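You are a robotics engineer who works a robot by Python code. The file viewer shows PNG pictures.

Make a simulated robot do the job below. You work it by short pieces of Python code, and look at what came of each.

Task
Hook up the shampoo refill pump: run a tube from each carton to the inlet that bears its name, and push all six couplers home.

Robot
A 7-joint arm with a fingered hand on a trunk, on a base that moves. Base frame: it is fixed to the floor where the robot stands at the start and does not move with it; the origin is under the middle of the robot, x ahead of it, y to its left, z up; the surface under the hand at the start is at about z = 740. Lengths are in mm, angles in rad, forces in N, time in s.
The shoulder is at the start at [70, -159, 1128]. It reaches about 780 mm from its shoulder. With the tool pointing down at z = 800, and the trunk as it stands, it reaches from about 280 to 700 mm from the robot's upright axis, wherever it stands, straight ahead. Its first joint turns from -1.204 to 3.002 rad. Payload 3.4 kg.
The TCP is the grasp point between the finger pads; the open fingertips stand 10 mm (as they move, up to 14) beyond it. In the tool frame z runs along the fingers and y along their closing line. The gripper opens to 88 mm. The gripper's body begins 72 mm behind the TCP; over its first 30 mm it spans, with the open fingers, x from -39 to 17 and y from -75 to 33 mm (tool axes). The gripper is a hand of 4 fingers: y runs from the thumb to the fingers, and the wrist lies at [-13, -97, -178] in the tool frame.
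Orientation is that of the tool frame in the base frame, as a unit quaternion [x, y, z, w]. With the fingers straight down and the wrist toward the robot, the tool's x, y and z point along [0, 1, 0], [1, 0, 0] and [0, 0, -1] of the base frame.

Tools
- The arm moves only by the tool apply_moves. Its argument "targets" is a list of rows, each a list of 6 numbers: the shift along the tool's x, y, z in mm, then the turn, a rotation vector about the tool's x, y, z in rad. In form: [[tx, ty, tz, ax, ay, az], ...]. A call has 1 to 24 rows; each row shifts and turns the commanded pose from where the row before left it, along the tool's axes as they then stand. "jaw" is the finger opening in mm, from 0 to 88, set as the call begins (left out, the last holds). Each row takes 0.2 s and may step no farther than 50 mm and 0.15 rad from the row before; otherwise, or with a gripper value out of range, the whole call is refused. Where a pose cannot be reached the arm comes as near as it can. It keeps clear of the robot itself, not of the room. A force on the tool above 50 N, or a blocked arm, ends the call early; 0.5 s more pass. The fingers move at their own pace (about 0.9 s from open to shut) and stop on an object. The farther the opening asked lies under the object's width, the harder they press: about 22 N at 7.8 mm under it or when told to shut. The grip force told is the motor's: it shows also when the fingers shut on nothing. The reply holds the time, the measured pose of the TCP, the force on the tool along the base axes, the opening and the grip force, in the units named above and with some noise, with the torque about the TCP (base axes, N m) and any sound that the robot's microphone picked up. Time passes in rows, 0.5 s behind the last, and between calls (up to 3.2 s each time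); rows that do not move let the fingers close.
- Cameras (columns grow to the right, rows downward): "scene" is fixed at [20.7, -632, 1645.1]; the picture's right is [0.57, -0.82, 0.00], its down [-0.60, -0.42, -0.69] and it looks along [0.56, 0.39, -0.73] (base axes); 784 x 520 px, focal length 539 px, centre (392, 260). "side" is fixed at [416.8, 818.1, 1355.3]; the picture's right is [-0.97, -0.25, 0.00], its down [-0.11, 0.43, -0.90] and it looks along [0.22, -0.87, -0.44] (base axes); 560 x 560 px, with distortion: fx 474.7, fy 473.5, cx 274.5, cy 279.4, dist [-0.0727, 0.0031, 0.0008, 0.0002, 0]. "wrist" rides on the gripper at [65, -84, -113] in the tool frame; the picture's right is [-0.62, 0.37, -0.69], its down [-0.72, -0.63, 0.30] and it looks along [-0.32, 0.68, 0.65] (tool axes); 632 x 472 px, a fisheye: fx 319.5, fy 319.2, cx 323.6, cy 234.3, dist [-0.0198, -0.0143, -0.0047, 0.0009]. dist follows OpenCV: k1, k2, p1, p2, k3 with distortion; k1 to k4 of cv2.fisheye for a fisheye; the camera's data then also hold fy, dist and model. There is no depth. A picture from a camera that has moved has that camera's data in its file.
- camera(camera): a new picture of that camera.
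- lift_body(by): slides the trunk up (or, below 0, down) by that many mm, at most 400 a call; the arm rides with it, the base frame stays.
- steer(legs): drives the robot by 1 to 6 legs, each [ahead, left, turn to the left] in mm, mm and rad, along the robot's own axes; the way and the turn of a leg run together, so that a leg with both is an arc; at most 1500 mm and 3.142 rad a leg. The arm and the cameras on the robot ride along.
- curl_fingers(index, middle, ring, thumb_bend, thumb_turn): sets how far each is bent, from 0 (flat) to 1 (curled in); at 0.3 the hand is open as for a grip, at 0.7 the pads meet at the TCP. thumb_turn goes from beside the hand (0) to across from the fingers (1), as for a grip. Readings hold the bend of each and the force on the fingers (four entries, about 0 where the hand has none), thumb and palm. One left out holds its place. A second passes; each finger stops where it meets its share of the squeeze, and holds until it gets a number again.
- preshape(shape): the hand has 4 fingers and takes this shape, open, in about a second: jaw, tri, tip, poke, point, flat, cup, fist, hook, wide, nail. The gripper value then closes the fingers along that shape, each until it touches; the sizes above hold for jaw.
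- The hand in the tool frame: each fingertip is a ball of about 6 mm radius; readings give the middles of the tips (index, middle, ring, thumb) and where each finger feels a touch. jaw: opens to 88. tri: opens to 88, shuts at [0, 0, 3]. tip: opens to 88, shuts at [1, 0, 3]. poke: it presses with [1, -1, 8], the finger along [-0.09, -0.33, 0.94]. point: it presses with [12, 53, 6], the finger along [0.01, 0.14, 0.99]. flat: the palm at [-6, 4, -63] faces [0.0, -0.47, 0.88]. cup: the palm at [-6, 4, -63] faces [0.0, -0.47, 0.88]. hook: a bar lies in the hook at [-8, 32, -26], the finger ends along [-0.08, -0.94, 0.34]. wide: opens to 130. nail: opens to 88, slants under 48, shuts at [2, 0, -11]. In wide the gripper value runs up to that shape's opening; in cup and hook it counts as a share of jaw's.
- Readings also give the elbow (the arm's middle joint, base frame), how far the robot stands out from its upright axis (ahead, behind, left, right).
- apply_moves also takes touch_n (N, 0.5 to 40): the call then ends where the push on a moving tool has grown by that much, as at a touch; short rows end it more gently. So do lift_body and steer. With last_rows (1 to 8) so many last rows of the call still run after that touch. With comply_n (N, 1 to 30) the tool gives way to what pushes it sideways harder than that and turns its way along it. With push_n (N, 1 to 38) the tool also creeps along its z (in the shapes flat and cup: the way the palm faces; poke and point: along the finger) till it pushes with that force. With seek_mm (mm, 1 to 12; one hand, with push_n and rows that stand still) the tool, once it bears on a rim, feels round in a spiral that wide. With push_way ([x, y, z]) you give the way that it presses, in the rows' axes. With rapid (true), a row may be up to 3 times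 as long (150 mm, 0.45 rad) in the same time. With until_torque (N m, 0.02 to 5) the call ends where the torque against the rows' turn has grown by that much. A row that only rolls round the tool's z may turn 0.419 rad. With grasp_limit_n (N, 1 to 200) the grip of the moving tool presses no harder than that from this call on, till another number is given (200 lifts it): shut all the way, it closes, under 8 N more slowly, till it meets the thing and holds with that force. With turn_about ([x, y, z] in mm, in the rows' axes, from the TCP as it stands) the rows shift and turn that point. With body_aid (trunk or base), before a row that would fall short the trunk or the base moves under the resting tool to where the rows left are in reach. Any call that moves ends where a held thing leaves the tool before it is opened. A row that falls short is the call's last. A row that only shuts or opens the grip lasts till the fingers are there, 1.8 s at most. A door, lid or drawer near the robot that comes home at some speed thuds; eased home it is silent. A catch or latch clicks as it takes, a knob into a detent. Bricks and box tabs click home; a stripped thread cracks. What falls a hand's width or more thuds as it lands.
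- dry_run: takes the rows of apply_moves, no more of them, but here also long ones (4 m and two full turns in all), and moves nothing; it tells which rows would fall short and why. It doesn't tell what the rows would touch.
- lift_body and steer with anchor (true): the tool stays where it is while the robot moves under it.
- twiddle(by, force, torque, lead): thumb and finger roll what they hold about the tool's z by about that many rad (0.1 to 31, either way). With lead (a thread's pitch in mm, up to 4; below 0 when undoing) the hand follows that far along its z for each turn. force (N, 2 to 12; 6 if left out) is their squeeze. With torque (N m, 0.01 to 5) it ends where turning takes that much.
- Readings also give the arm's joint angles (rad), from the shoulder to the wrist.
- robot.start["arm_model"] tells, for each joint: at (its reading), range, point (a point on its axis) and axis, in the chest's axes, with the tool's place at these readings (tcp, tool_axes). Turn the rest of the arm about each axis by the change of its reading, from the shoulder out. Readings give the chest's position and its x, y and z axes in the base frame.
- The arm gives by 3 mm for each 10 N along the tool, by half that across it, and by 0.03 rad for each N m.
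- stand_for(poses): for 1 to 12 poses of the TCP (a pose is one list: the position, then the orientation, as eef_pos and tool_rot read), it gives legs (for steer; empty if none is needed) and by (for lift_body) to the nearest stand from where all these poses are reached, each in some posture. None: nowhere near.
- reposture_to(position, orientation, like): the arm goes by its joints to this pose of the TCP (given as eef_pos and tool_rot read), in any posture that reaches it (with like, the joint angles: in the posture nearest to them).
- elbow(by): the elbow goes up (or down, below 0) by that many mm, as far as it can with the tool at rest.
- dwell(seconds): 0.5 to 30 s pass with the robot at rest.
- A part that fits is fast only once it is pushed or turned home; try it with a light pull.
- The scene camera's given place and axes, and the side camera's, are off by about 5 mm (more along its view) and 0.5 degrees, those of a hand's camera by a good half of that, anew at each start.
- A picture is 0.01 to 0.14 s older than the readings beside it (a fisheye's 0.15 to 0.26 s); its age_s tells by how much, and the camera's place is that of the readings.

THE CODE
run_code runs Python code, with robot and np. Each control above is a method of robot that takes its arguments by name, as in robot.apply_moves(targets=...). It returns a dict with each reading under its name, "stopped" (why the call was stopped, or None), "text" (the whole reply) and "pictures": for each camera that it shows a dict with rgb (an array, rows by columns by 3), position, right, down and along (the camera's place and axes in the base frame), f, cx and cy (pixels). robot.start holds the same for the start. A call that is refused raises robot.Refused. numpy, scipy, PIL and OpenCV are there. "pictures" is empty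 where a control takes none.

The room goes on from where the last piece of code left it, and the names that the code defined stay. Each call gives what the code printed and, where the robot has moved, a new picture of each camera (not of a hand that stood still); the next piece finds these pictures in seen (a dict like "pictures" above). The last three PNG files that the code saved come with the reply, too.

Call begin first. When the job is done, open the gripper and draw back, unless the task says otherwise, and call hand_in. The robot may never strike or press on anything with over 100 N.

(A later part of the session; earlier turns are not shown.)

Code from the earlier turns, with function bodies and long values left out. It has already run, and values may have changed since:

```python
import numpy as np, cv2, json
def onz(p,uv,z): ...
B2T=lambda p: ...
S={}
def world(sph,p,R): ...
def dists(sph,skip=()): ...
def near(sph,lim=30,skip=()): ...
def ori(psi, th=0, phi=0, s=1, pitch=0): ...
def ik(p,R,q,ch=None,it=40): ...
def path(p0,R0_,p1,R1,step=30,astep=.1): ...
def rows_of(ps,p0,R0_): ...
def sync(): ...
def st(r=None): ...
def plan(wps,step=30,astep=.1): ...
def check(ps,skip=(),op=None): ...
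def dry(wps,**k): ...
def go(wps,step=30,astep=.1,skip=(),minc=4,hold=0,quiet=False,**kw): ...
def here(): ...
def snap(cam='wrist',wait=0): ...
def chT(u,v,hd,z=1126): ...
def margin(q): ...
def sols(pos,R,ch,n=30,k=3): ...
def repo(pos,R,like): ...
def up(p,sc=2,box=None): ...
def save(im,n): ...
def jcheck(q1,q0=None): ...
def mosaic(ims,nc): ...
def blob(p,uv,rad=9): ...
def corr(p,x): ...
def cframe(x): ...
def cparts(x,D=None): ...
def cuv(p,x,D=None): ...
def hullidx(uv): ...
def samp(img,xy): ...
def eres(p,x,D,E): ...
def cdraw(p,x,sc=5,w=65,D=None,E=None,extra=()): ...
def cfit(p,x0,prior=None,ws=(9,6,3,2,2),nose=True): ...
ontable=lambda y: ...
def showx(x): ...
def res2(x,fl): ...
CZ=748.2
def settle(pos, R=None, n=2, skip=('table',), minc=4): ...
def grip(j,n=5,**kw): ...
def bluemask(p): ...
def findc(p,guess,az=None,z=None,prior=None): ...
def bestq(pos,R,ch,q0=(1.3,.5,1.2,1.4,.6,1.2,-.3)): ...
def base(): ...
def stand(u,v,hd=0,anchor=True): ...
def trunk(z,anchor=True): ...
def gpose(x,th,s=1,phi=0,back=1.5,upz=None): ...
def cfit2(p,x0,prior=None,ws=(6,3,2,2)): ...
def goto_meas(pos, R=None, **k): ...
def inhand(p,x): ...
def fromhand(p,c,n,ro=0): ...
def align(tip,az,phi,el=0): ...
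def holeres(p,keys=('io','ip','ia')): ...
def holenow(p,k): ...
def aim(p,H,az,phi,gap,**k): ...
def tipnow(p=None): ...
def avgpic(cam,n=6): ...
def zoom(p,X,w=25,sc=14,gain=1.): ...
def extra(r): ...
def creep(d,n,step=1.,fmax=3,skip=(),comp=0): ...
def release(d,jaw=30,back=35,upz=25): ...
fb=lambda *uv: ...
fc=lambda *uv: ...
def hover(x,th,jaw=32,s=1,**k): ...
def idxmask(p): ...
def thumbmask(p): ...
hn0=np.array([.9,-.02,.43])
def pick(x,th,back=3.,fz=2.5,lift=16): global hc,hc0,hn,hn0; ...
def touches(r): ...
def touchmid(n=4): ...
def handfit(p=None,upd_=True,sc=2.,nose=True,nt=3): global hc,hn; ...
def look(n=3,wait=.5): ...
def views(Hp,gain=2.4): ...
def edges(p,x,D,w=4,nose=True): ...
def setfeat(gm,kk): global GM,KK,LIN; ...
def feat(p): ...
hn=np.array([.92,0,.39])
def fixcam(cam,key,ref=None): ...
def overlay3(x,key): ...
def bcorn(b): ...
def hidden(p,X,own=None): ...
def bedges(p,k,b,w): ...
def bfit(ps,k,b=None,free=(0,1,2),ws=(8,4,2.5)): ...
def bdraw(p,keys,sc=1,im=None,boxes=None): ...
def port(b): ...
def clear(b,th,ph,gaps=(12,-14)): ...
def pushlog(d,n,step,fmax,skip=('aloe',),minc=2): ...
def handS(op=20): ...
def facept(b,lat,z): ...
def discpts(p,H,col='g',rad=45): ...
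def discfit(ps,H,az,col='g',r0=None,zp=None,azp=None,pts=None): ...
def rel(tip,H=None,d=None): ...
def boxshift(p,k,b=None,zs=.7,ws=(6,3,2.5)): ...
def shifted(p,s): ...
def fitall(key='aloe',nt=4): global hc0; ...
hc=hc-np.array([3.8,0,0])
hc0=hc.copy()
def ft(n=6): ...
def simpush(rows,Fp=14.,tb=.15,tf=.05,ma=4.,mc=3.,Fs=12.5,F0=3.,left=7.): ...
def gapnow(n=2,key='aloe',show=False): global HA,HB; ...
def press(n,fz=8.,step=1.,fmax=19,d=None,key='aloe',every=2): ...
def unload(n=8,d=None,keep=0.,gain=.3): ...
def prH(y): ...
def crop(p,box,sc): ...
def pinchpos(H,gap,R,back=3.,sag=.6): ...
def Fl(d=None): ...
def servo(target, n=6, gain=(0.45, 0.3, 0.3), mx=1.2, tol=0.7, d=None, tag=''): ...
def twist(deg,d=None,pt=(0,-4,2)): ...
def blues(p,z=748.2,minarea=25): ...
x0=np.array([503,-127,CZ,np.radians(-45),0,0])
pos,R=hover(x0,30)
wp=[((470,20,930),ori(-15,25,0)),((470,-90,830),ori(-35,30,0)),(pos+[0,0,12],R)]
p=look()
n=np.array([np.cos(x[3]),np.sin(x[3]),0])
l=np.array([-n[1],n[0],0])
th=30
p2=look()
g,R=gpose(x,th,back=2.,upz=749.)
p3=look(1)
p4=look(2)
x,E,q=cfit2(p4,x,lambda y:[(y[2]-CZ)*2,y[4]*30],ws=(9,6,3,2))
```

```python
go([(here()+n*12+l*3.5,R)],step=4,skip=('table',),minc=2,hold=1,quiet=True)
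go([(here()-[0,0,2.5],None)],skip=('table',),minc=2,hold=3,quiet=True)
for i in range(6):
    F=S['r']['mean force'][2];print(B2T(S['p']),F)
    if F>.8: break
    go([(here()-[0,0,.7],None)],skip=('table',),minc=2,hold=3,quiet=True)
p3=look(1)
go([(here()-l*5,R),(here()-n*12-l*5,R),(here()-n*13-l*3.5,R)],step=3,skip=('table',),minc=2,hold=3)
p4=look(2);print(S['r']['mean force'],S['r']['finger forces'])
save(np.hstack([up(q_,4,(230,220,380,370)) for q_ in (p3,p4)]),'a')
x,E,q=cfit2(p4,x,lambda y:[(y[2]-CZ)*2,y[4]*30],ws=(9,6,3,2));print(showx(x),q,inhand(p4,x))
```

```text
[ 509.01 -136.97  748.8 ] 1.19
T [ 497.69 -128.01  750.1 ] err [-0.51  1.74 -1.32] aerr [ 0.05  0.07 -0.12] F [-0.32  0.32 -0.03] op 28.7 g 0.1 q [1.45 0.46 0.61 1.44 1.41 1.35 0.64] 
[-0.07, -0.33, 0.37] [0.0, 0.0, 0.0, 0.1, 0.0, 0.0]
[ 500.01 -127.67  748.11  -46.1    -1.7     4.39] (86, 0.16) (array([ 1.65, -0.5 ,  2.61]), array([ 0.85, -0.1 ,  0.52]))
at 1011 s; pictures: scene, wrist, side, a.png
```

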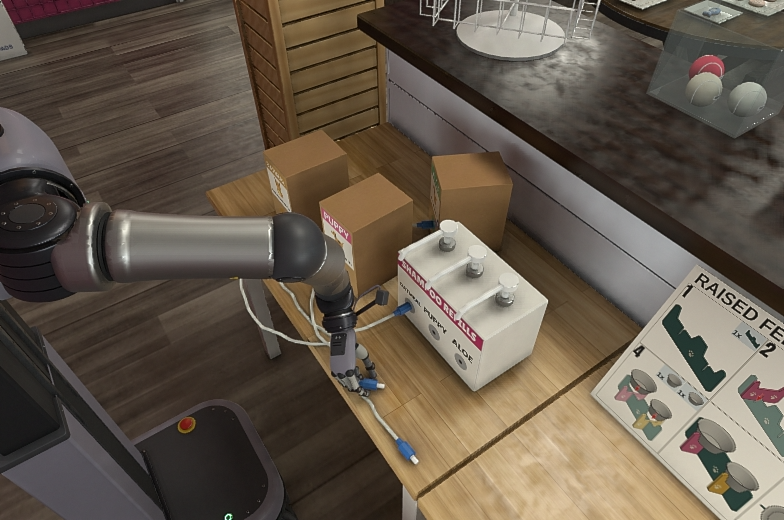

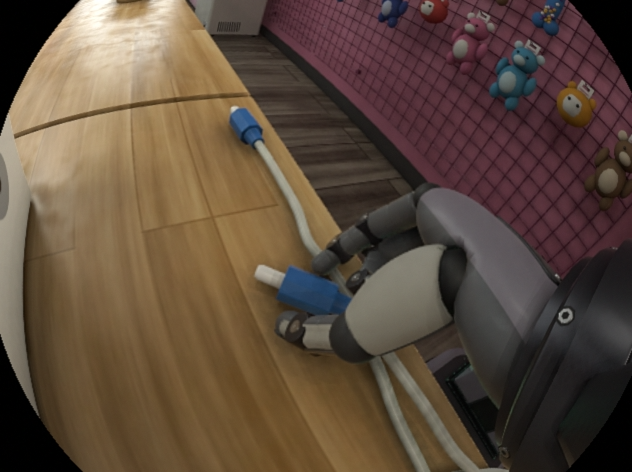

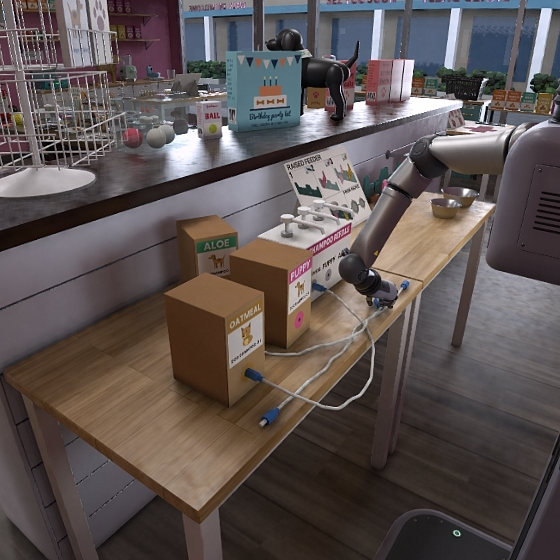

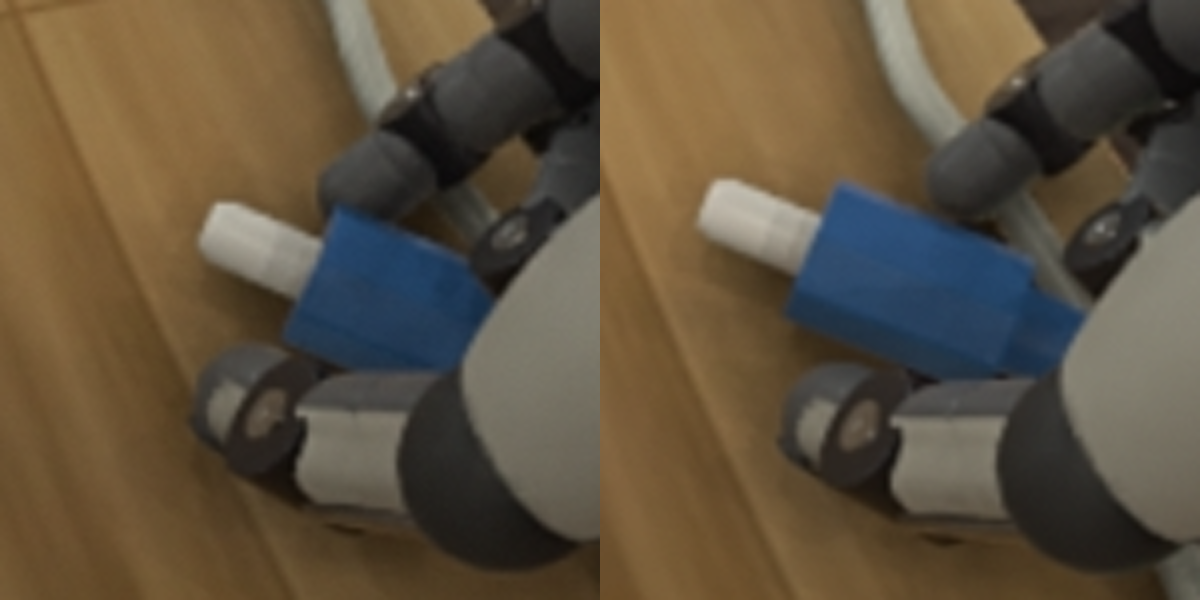

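```python
def closeup(th,fz=2.5,lift=16,back=2.):
    global hc,hn,hc0,hn0
    for i in range(8):
        F=S['r']['mean force'][2]
        if F>fz: break
        go([(here()-[0,0,.7],None)],skip=('table',),minc=2,hold=3,quiet=True)
    st();grip(0,8)
    go([(here()+[0,0,lift],None)],step=6,skip=('table',),minc=2)
    t=np.radians(th);hn0=np.array([np.cos(t),0,np.sin(t)]);hc0=np.array([0,-.5,1.5])+hn0*(back-1);hc,hn=hc0.copy(),hn0.copy()
    p,x,E,tip=handfit(sc=3);hc0,hn0=hc.copy(),hn.copy();save(cdraw(p,x,E=E),'a');return p
go([(here(),ori(-46.5,30))],skip=('table',),minc=2,hold=3,astep=.04)
p=closeup(30)
```

```text
T [ 497.19 -127.24  750.6 ] err [-1.01  2.51 -0.82] aerr [-0.11  0.19 -0.14] F [-0.57  1.22  2.4 ] op 26.0 g 0.1 q [1.46 0.46 0.58 1.49 1.35 1.33 0.64] ['touch: [-, -, -, [-4.7, -21.8, 9.3]]']
T [ 497.26 -127.43  750.6 ] err [-0.94  2.32 -0.12] aerr [-0.04  0.03 -0.16] F [0.05 0.65 2.78] op 27.5 g 0.0 q [1.46 0.46 0.58 1.49 1.35 1.33 0.65] ['touch: [-, -, -, [-4.6, -23.5, 9.8]]']
T [ 497.61 -128.36  750.3 ] err [-0.59  1.39 -0.42] aerr [-0.04  0.03 -0.16] F [0.12 0.03 2.42] op 10.8 g 9.8 q [1.46 0.46 0.58 1.49 1.35 1.33 0.65] ['touch: [[0.2, 8.3, 5.0], -, -, [0.3, -10.2, 3.3]]']
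  tips [[0.2, 11.4, 4.3], [-6.8, -1.3, -50.5], [-20.9, -3.5, -55.0], [1.6, -13.3, 2.1]] [15.0, 0.0, 0.0, 0.0, 12.0, 0.0]
T [ 497.02 -128.48  766.5 ] err [-1.18  1.27 -0.22] aerr [-0.04  0.03 -0.16] F [ 0.04 -0.09 -0.5 ] op 10.8 g 10.2 q [1.51 0.48 0.58 1.54 1.35 1.35 0.65] ['touch: [[1.2, 7.2, 3.9], -, -, [2.0, -9.6, 2.5]]']
coupler [ 499.91 -128.05  763.43  -46.82   -1.62   10.93] (79, 0.17) hand [ 2.32 -0.9   2.31] [0.85 0.   0.52] pitch 31.6 tip [ 518.47 -147.83  762.66] touch [ 0.27  7.77  3.43  1.17 -9.57  2.83]
at 1020 s; pictures: scene, wrist, side, a.png
```

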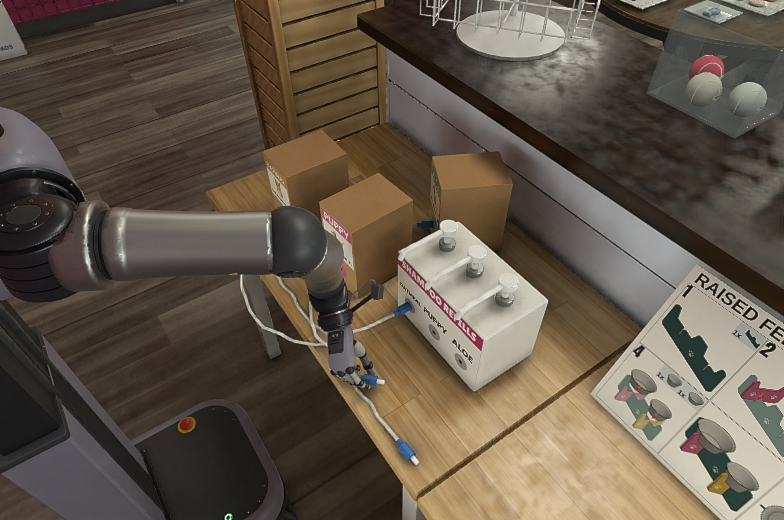

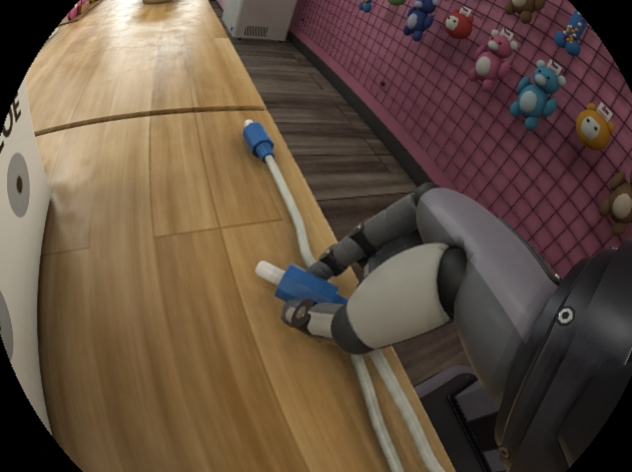

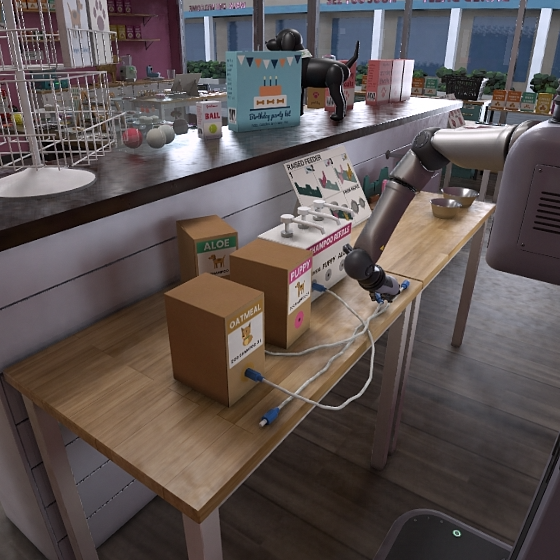

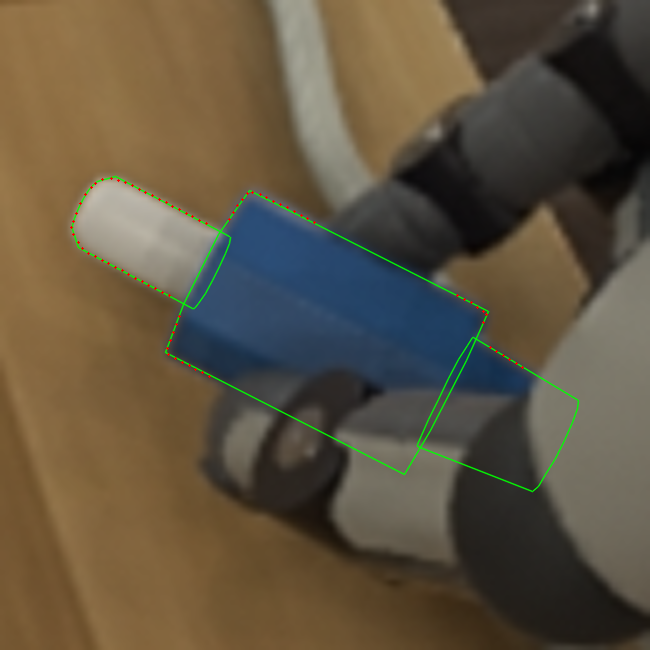

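```python
wpA=[((495,-95,830),ori(-48,48)),((490,40,975),ori(-48,72)),((530,170,1120),ori(-30,92))]
wpB=[((630,215,1265),ori(-10,105)),((720,195,1335),ori(0,110))]
wpC=[((735,40,1335),ori(0,110)),((730,-110,1280),ori(-15,105))]
wpD=[((640,-85,1255),ori(-25,100)),((520,10,1170),ori(-40,90)),((440,20,1050),ori(-50,78))]
dry(wpA+wpB+wpC+wpD,skip=('table',))
```

```text
({}, 0.087, array([ 2.12, -0.17,  0.67,  2.03,  2.01,  1.9 ,  1.52]))
would fall short: row 5, 6, 7, 8, 9 (row 5: the arm would meet the robot's body; short by 98.0 mm and 0.244 rad; another posture of the arm reaches the last pose; with body_aid the robot looks for a place from which the rows are in reach)
fingertips at the last pose, as now bent (base frame): [[410.0, -143.0, 1048.0], [405.0, -87.0, 1052.0], [404.0, -79.0, 1039.0], [432.0, -133.0, 1049.0]]
at 1020 s; pictures: scene, wrist, side
```

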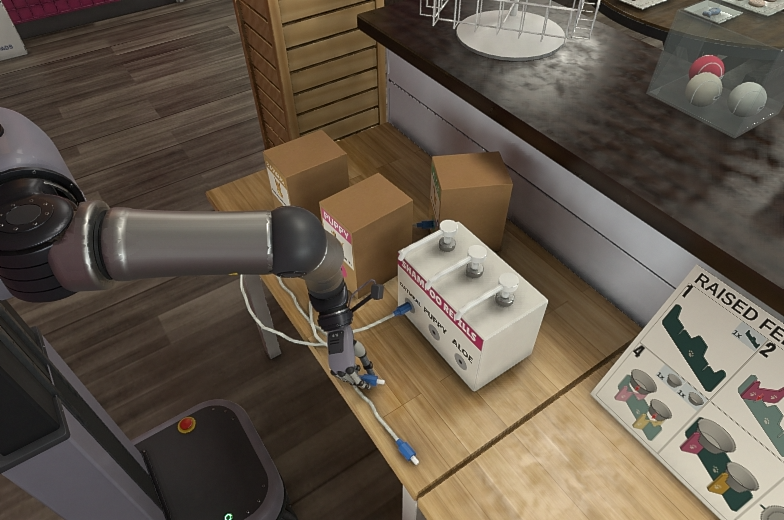

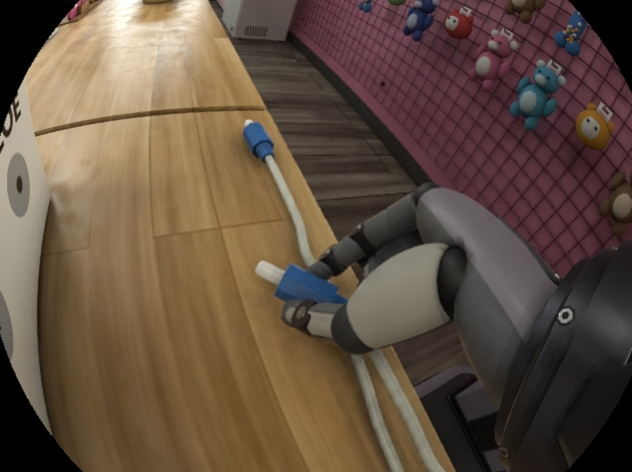

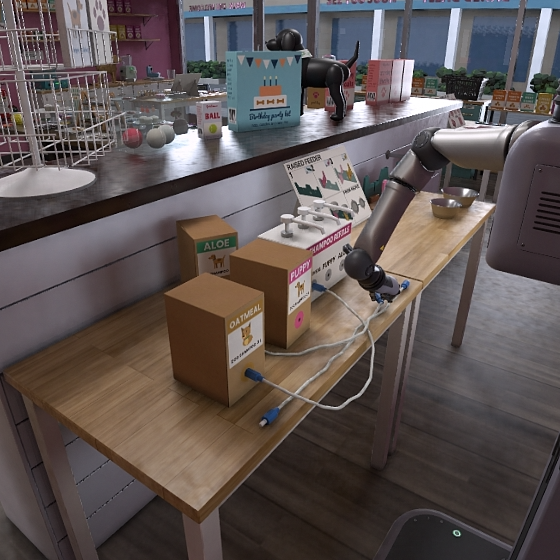

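```python
go([((497,-115,790),ori(-46,35))],skip=('table',),step=10)
stand(-30,170,0,anchor=True)
wpA=[((495,-80,845),ori(-40,48)),((500,40,975),ori(-15,70)),((550,170,1120),ori(15,90))]
wpB=[((630,215,1265),ori(28,103)),((710,195,1335),ori(30,108))]
wpC=[((725,40,1335),ori(15,108)),((720,-110,1280),ori(0,103))]
wpD=[((640,-85,1255),ori(0,98)),((530,10,1170),ori(5,88)),((460,20,1050),ori(0,75))]
dry(wpA+wpB+wpC+wpD,skip=('table',))
```

```text
T [ 496.7  -112.45  789.1 ] err [-0.3   2.55 -0.9 ] aerr [-0.02 -0.03 -0.18] F [ 0.09  0.04 -0.2 ] op 10.5 g 9.5 q [1.56 0.45 0.57 1.64 1.33 1.43 0.78] ['touch: [[-0.2, 7.6, 4.4], -, -, [0.5, -9.0, 3.3]]']
T [ 499.15 -111.84  788.1 ] err [0. 0. 0.] aerr [0. 0. 0.] F [-0.54  0.86 -0.3 ] op 12.2 g 9.6 q [1.43 0.29 0.66 1.04 1.44 1.4  0.35] ['touch: [[1.2, 8.0, 3.1], -, -, [0.9, -10.2, 2.1]]']
base [-24.13 171.08  -0.51] 1202.8 [603.0, 250.0, 257.0, 302.0]
({}, 0.001, array([2.15, 0.23, 0.52, 2.29, 0.8 , 1.79, 1.06]))
every row is in reach
fingertips at the last pose, as now bent (base frame): [[435.0, -156.0, 1051.0], [390.0, -125.0, 1057.0], [383.0, -120.0, 1044.0], [443.0, -133.0, 1051.0]]
at 1024 s; pictures: scene, wrist, side
```

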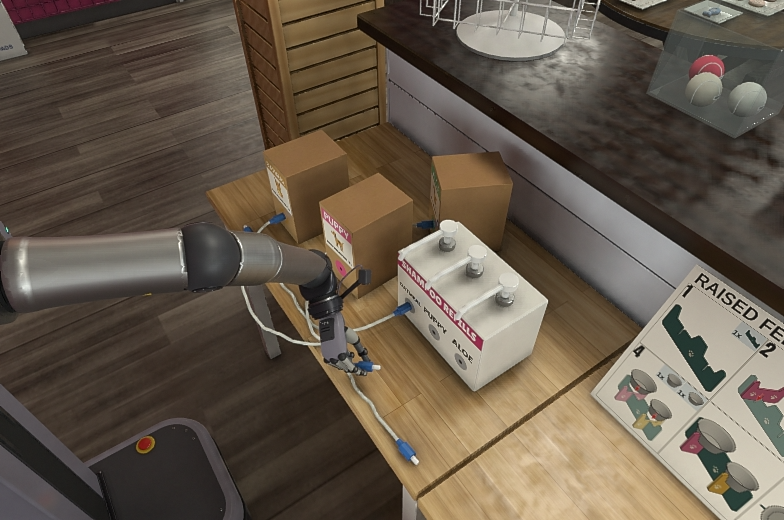

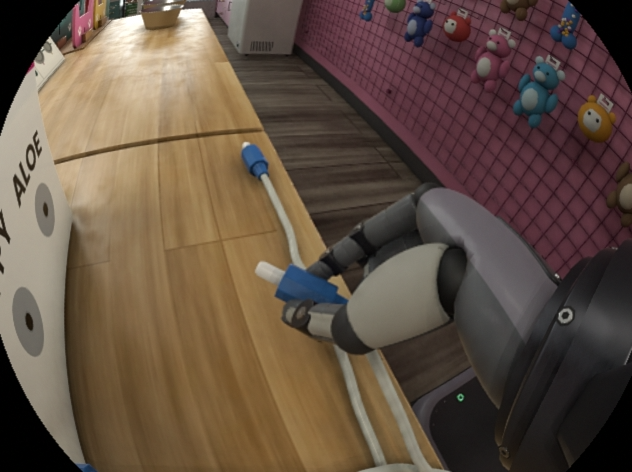

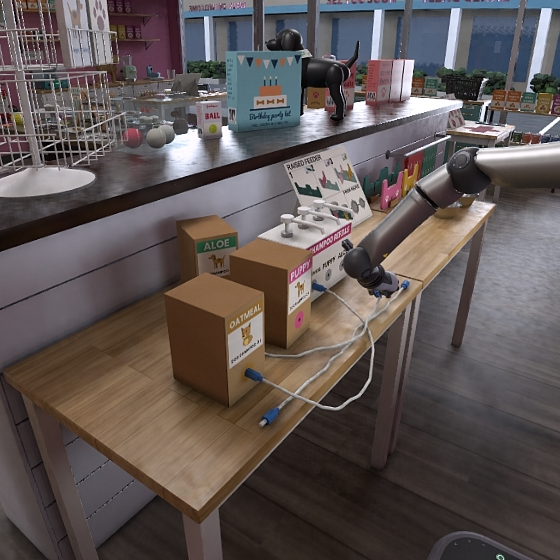

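```python
ok=go(wpA,skip=('table',),step=15,astep=.05,touch_n=4)
print(ok)
```

```text
T [ 549.64  169.75 1122.1 ] err [-0.36 -0.25  2.1 ] aerr [-0.13 -0.13  0.13] F [-0.16  0.69 -0.1 ] op 10.7 g 9.9 q [ 2.17 -0.08  0.65  1.89  0.72  1.65  0.98] ['touch: [[0.8, 8.3, 4.3], -, -, [1.2, -8.3, 3.3]]']
True
at 1043 s; pictures: scene, wrist, side
```

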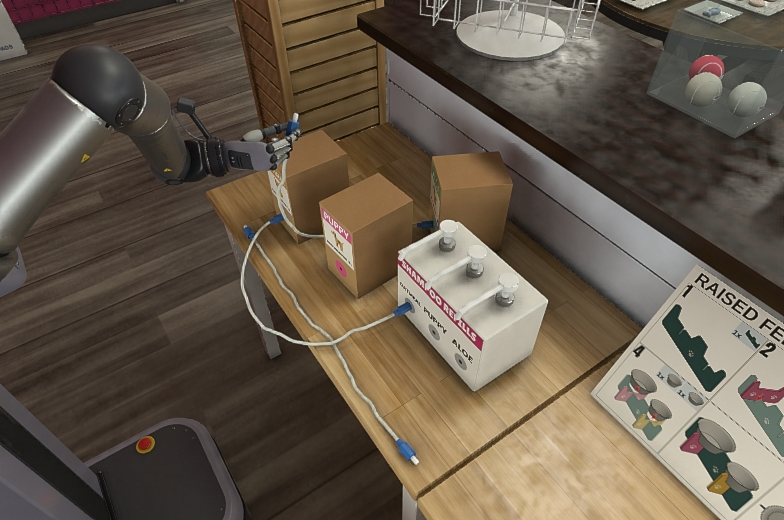

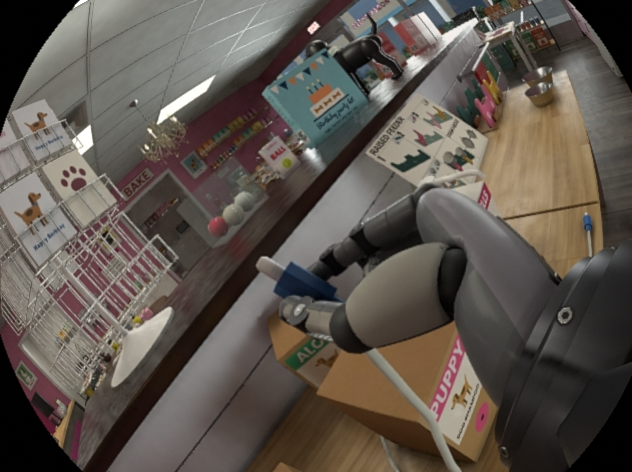

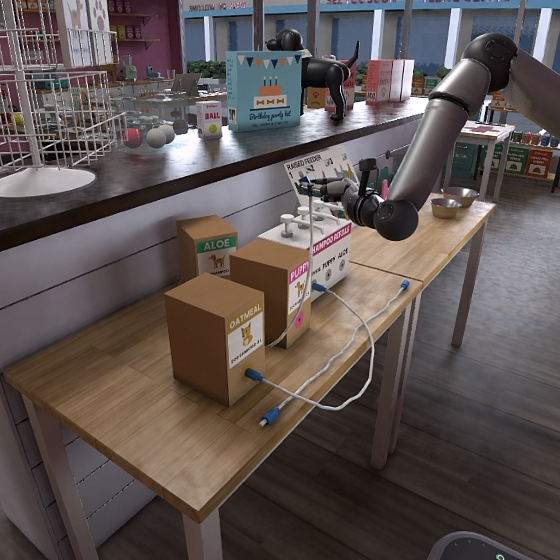

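```python
ok=go(wpB,skip=('table',),step=15,astep=.05,touch_n=4)
print(ok);sd_=avgpic('side',1);sc_=avgpic('scene',1)
save(np.hstack([up(sd_,3,(140,80,360,360)),up(sc_,3,(290,0,520,280))]),'a')
```

```text
T [ 709.48  193.34 1337.9 ] err [-0.52 -1.66  2.9 ] aerr [ 0.01 -0.13 -0.09] F [ 0.16 -0.15 -0.2 ] op 9.9 g 10.3 q [ 2.2  -0.03  0.66  1.15  0.43  0.99  0.84] ['touch: [[-0.3, 8.3, 4.3], -, -, [1.4, -8.9, 2.9]]']
True
at 1055 s; pictures: scene, wrist, side, a.png
```

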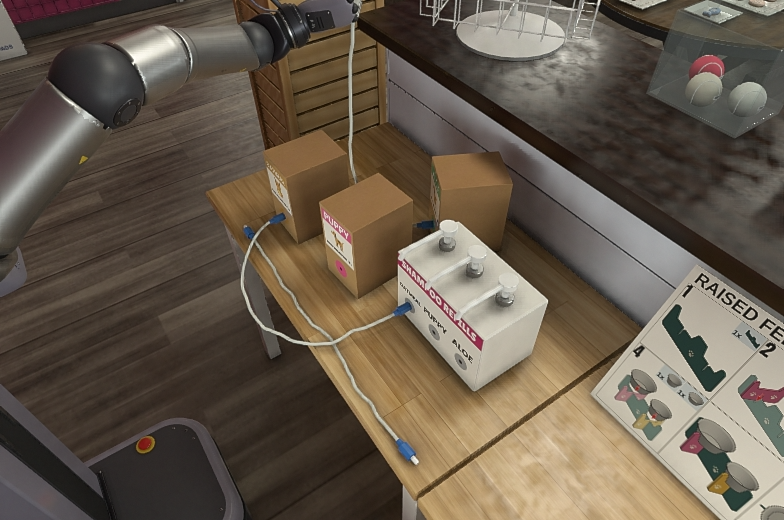

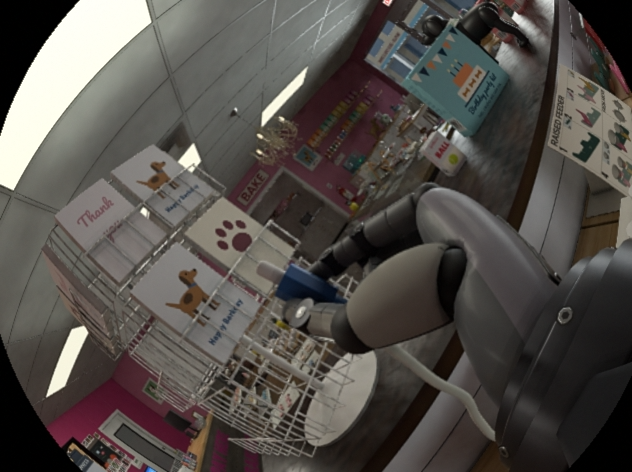

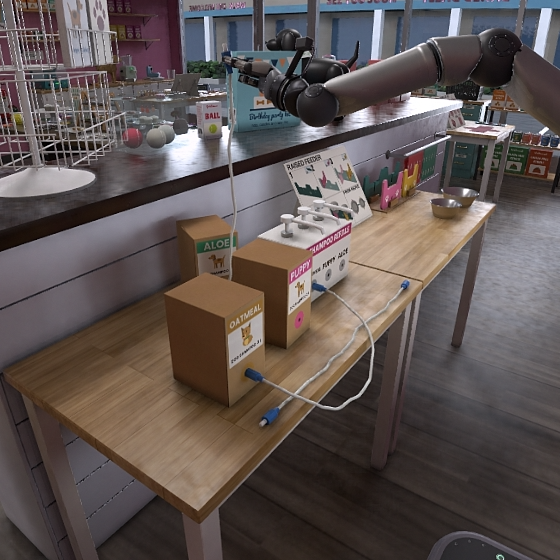

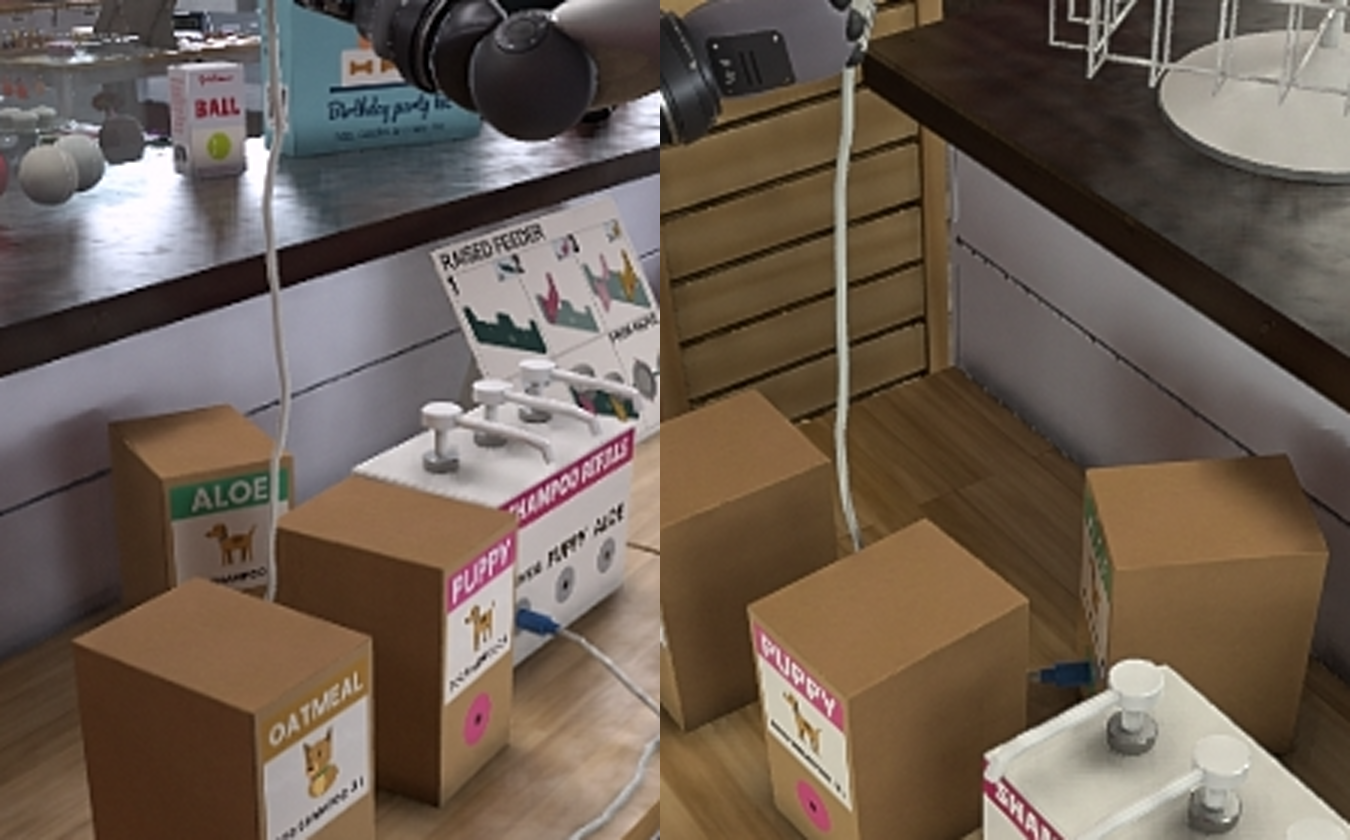

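```python
stand(60,150,0,anchor=True)
wp=[((775,195,1352),ori(28,110)),((790,100,1355),ori(22,110)),((790,20,1345),ori(15,110))]
dry(wp+[((770,-110,1290),ori(0,108))],skip=('table',))
ok=go(wp,skip=('table',),step=15,astep=.05,touch_n=3)
print(ok);sd_=avgpic('side',1);sc_=avgpic('scene',1)
save(np.hstack([up(sd_,3,(140,80,360,360)),up(sc_,3,(290,0,520,280))]),'a')
```

```text
T [ 708.37  194.31 1336.9 ] err [0. 0. 0.] aerr [0. 0. 0.] F [-0.29 -0.64  0.1 ] op 9.9 g 9.8 q [2.4  0.03 0.72 1.58 0.49 1.25 0.88] ['touch: [[-0.3, 8.0, 4.2], -, -, [0.9, -8.8, 3.4]]']
base [ 56.76 153.03   0.23] 1204.2 [667.0, 233.0, 265.0, 256.0]
({}, 0.001, array([2.25, 0.35, 0.4 , 1.38, 0.43, 1.26, 0.88]))
every row is in reach
fingertips at the last pose, as now bent (base frame): [[680.0, -388.0, 1291.0], [639.0, -358.0, 1268.0], [639.0, -356.0, 1253.0], [687.0, -365.0, 1292.0]]
T [ 789.78   19.42 1343.6 ] err [-0.22 -0.58 -1.4 ] aerr [0.14 0.07 0.23] F [ 0.14 -0.37  0.  ] op 9.9 g 9.9 q [2.28 0.2  0.55 1.3  0.43 1.12 0.85] ['touch: [[0.7, 8.1, 3.8], -, -, [0.6, -9.7, 3.1]]']
True
at 1068 s; pictures: scene, wrist, side, a.png
```

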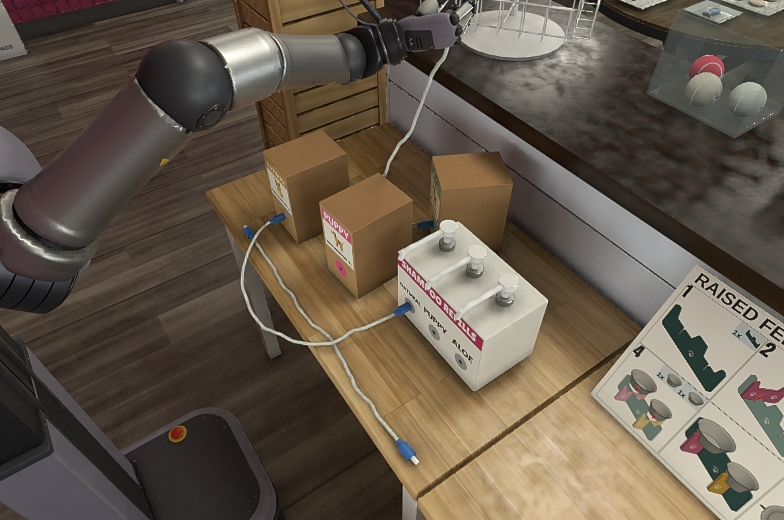

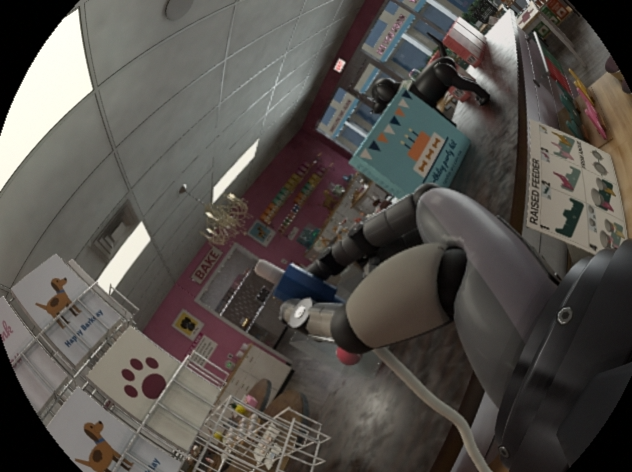

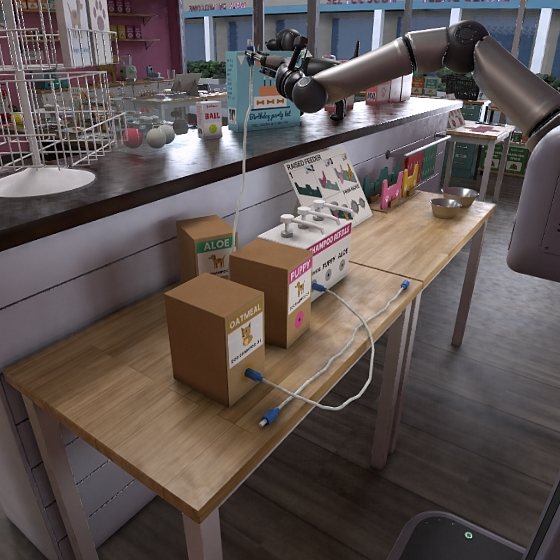

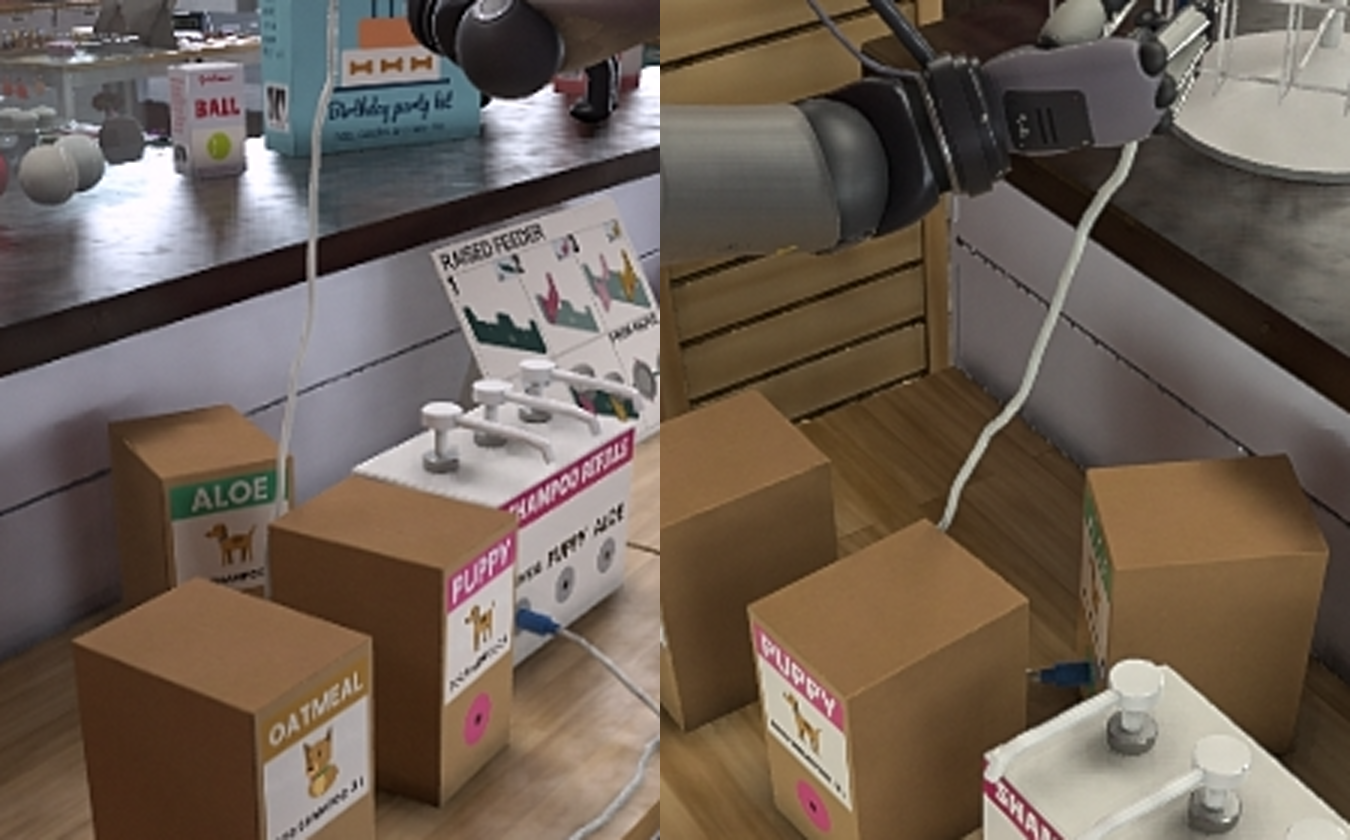

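```python
wp=[((785,-110,1285),ori(5,108)),((775,-200,1185),ori(-8,100))]
dry(wp,skip=('table',))
ok=go(wp,skip=('table',),step=15,astep=.05,touch_n=2.5)
print(ok);sd_=avgpic('side',1);sc_=avgpic('scene',1)
save(np.hstack([up(sd_,3,(140,80,360,360)),up(sc_,3,(290,40,560,320))]),'a')
```

```text
({}, 0.001, array([2.05, 0.43, 0.34, 1.26, 0.45, 1.22, 0.88]))
every row is in reach
fingertips at the last pose, as now bent (base frame): [[651.0, -473.0, 1186.0], [612.0, -437.0, 1169.0], [611.0, -434.0, 1155.0], [662.0, -451.0, 1186.0]]
T [ 774.06 -199.96 1184.3 ] err [-0.94  0.04 -0.7 ] aerr [-0.09 -0.06 -0.15] F [-1.1 -0.2  0. ] op 9.9 g 9.6 q [2.05 0.43 0.35 1.26 0.45 1.23 0.87] ['touch: [[-0.8, 8.1, 4.1], -, -, [1.0, -10.7, 3.1]]']
True
at 1080 s; pictures: scene, wrist, side, a.png
```

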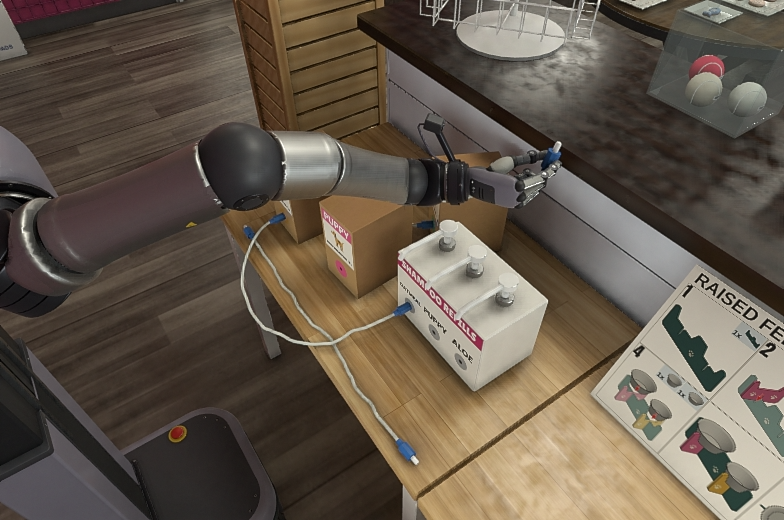

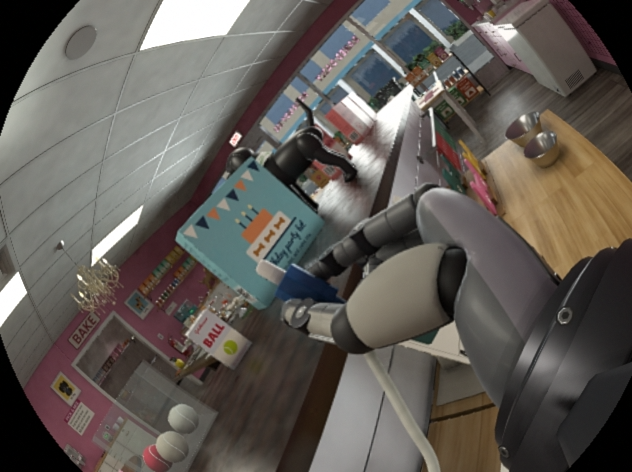

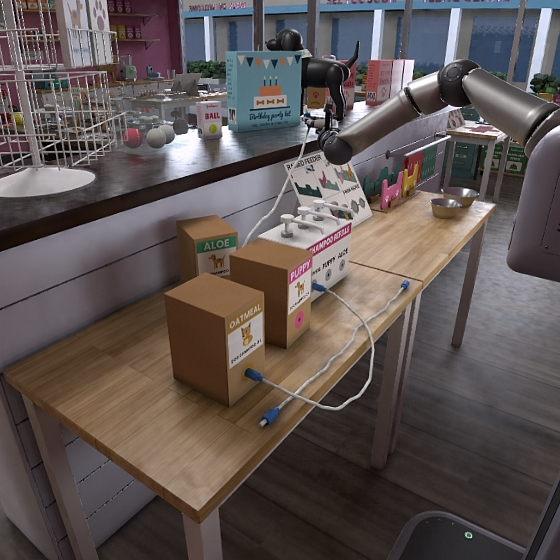

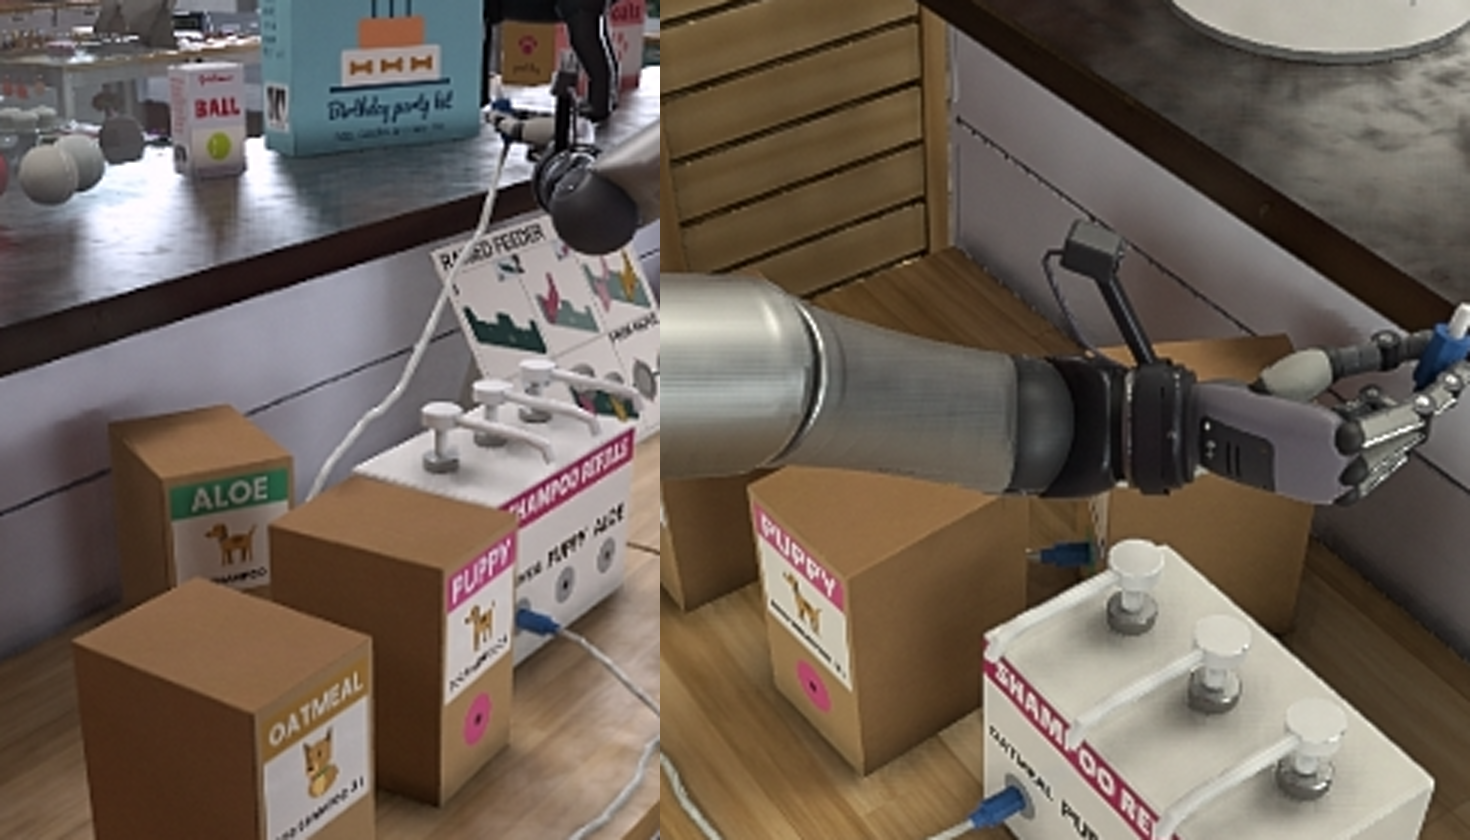

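```python
wp=[((790,-185,1085),ori(-8,92))]
dry(wp+[((795,-80,1075),ori(0,92)),((790,5,1075),ori(8,92))],skip=('table',))
ok=go(wp,skip=('table',),step=15,astep=.05,touch_n=2.5)
sd1=avgpic('side',1)
ok=go([((795,-70,1070),ori(0,92))],skip=('table',),step=15,astep=.05,touch_n=2.5)
sd_=avgpic('side',1);sc_=avgpic('scene',1)
save(np.hstack([up(sd1,3,(160,120,360,360)),up(sd_,3,(160,120,360,360)),up(sc_,3,(330,80,560,320))]),'a')
```

```text
({}, 0.001, array([1.83, 0.13, 0.47, 1.23, 0.46, 1.26, 0.88]))
every row is in reach
fingertips at the last pose, as now bent (base frame): [[741.0, -287.0, 1075.0], [692.0, -263.0, 1066.0], [688.0, -260.0, 1052.0], [746.0, -263.0, 1076.0]]
T [ 788.65 -185.43 1085.3 ] err [-1.35 -0.43  0.3 ] aerr [ 0.1  -0.08 -0.12] F [ 0.14 -0.37 -0.4 ] op 9.9 g 9.7 q [1.82 0.36 0.39 1.09 0.51 1.17 0.84] ['touch: [[0.3, 7.9, 3.8], -, -, [-0.3, -9.6, 3.2]]']
T [ 795.29  -71.12 1068.7 ] err [ 0.29 -1.12 -1.3 ] aerr [ 0.06  0.36 -0.31] F [-0.22  0.02  0.6 ] op 9.9 g 9.8 q [1.79 0.2  0.45 1.14 0.51 1.24 0.85] ['touch: [[0.8, 7.9, 4.0], -, -, [0.4, -10.1, 2.8]]']
at 1090 s; pictures: scene, wrist, side, a.png
```

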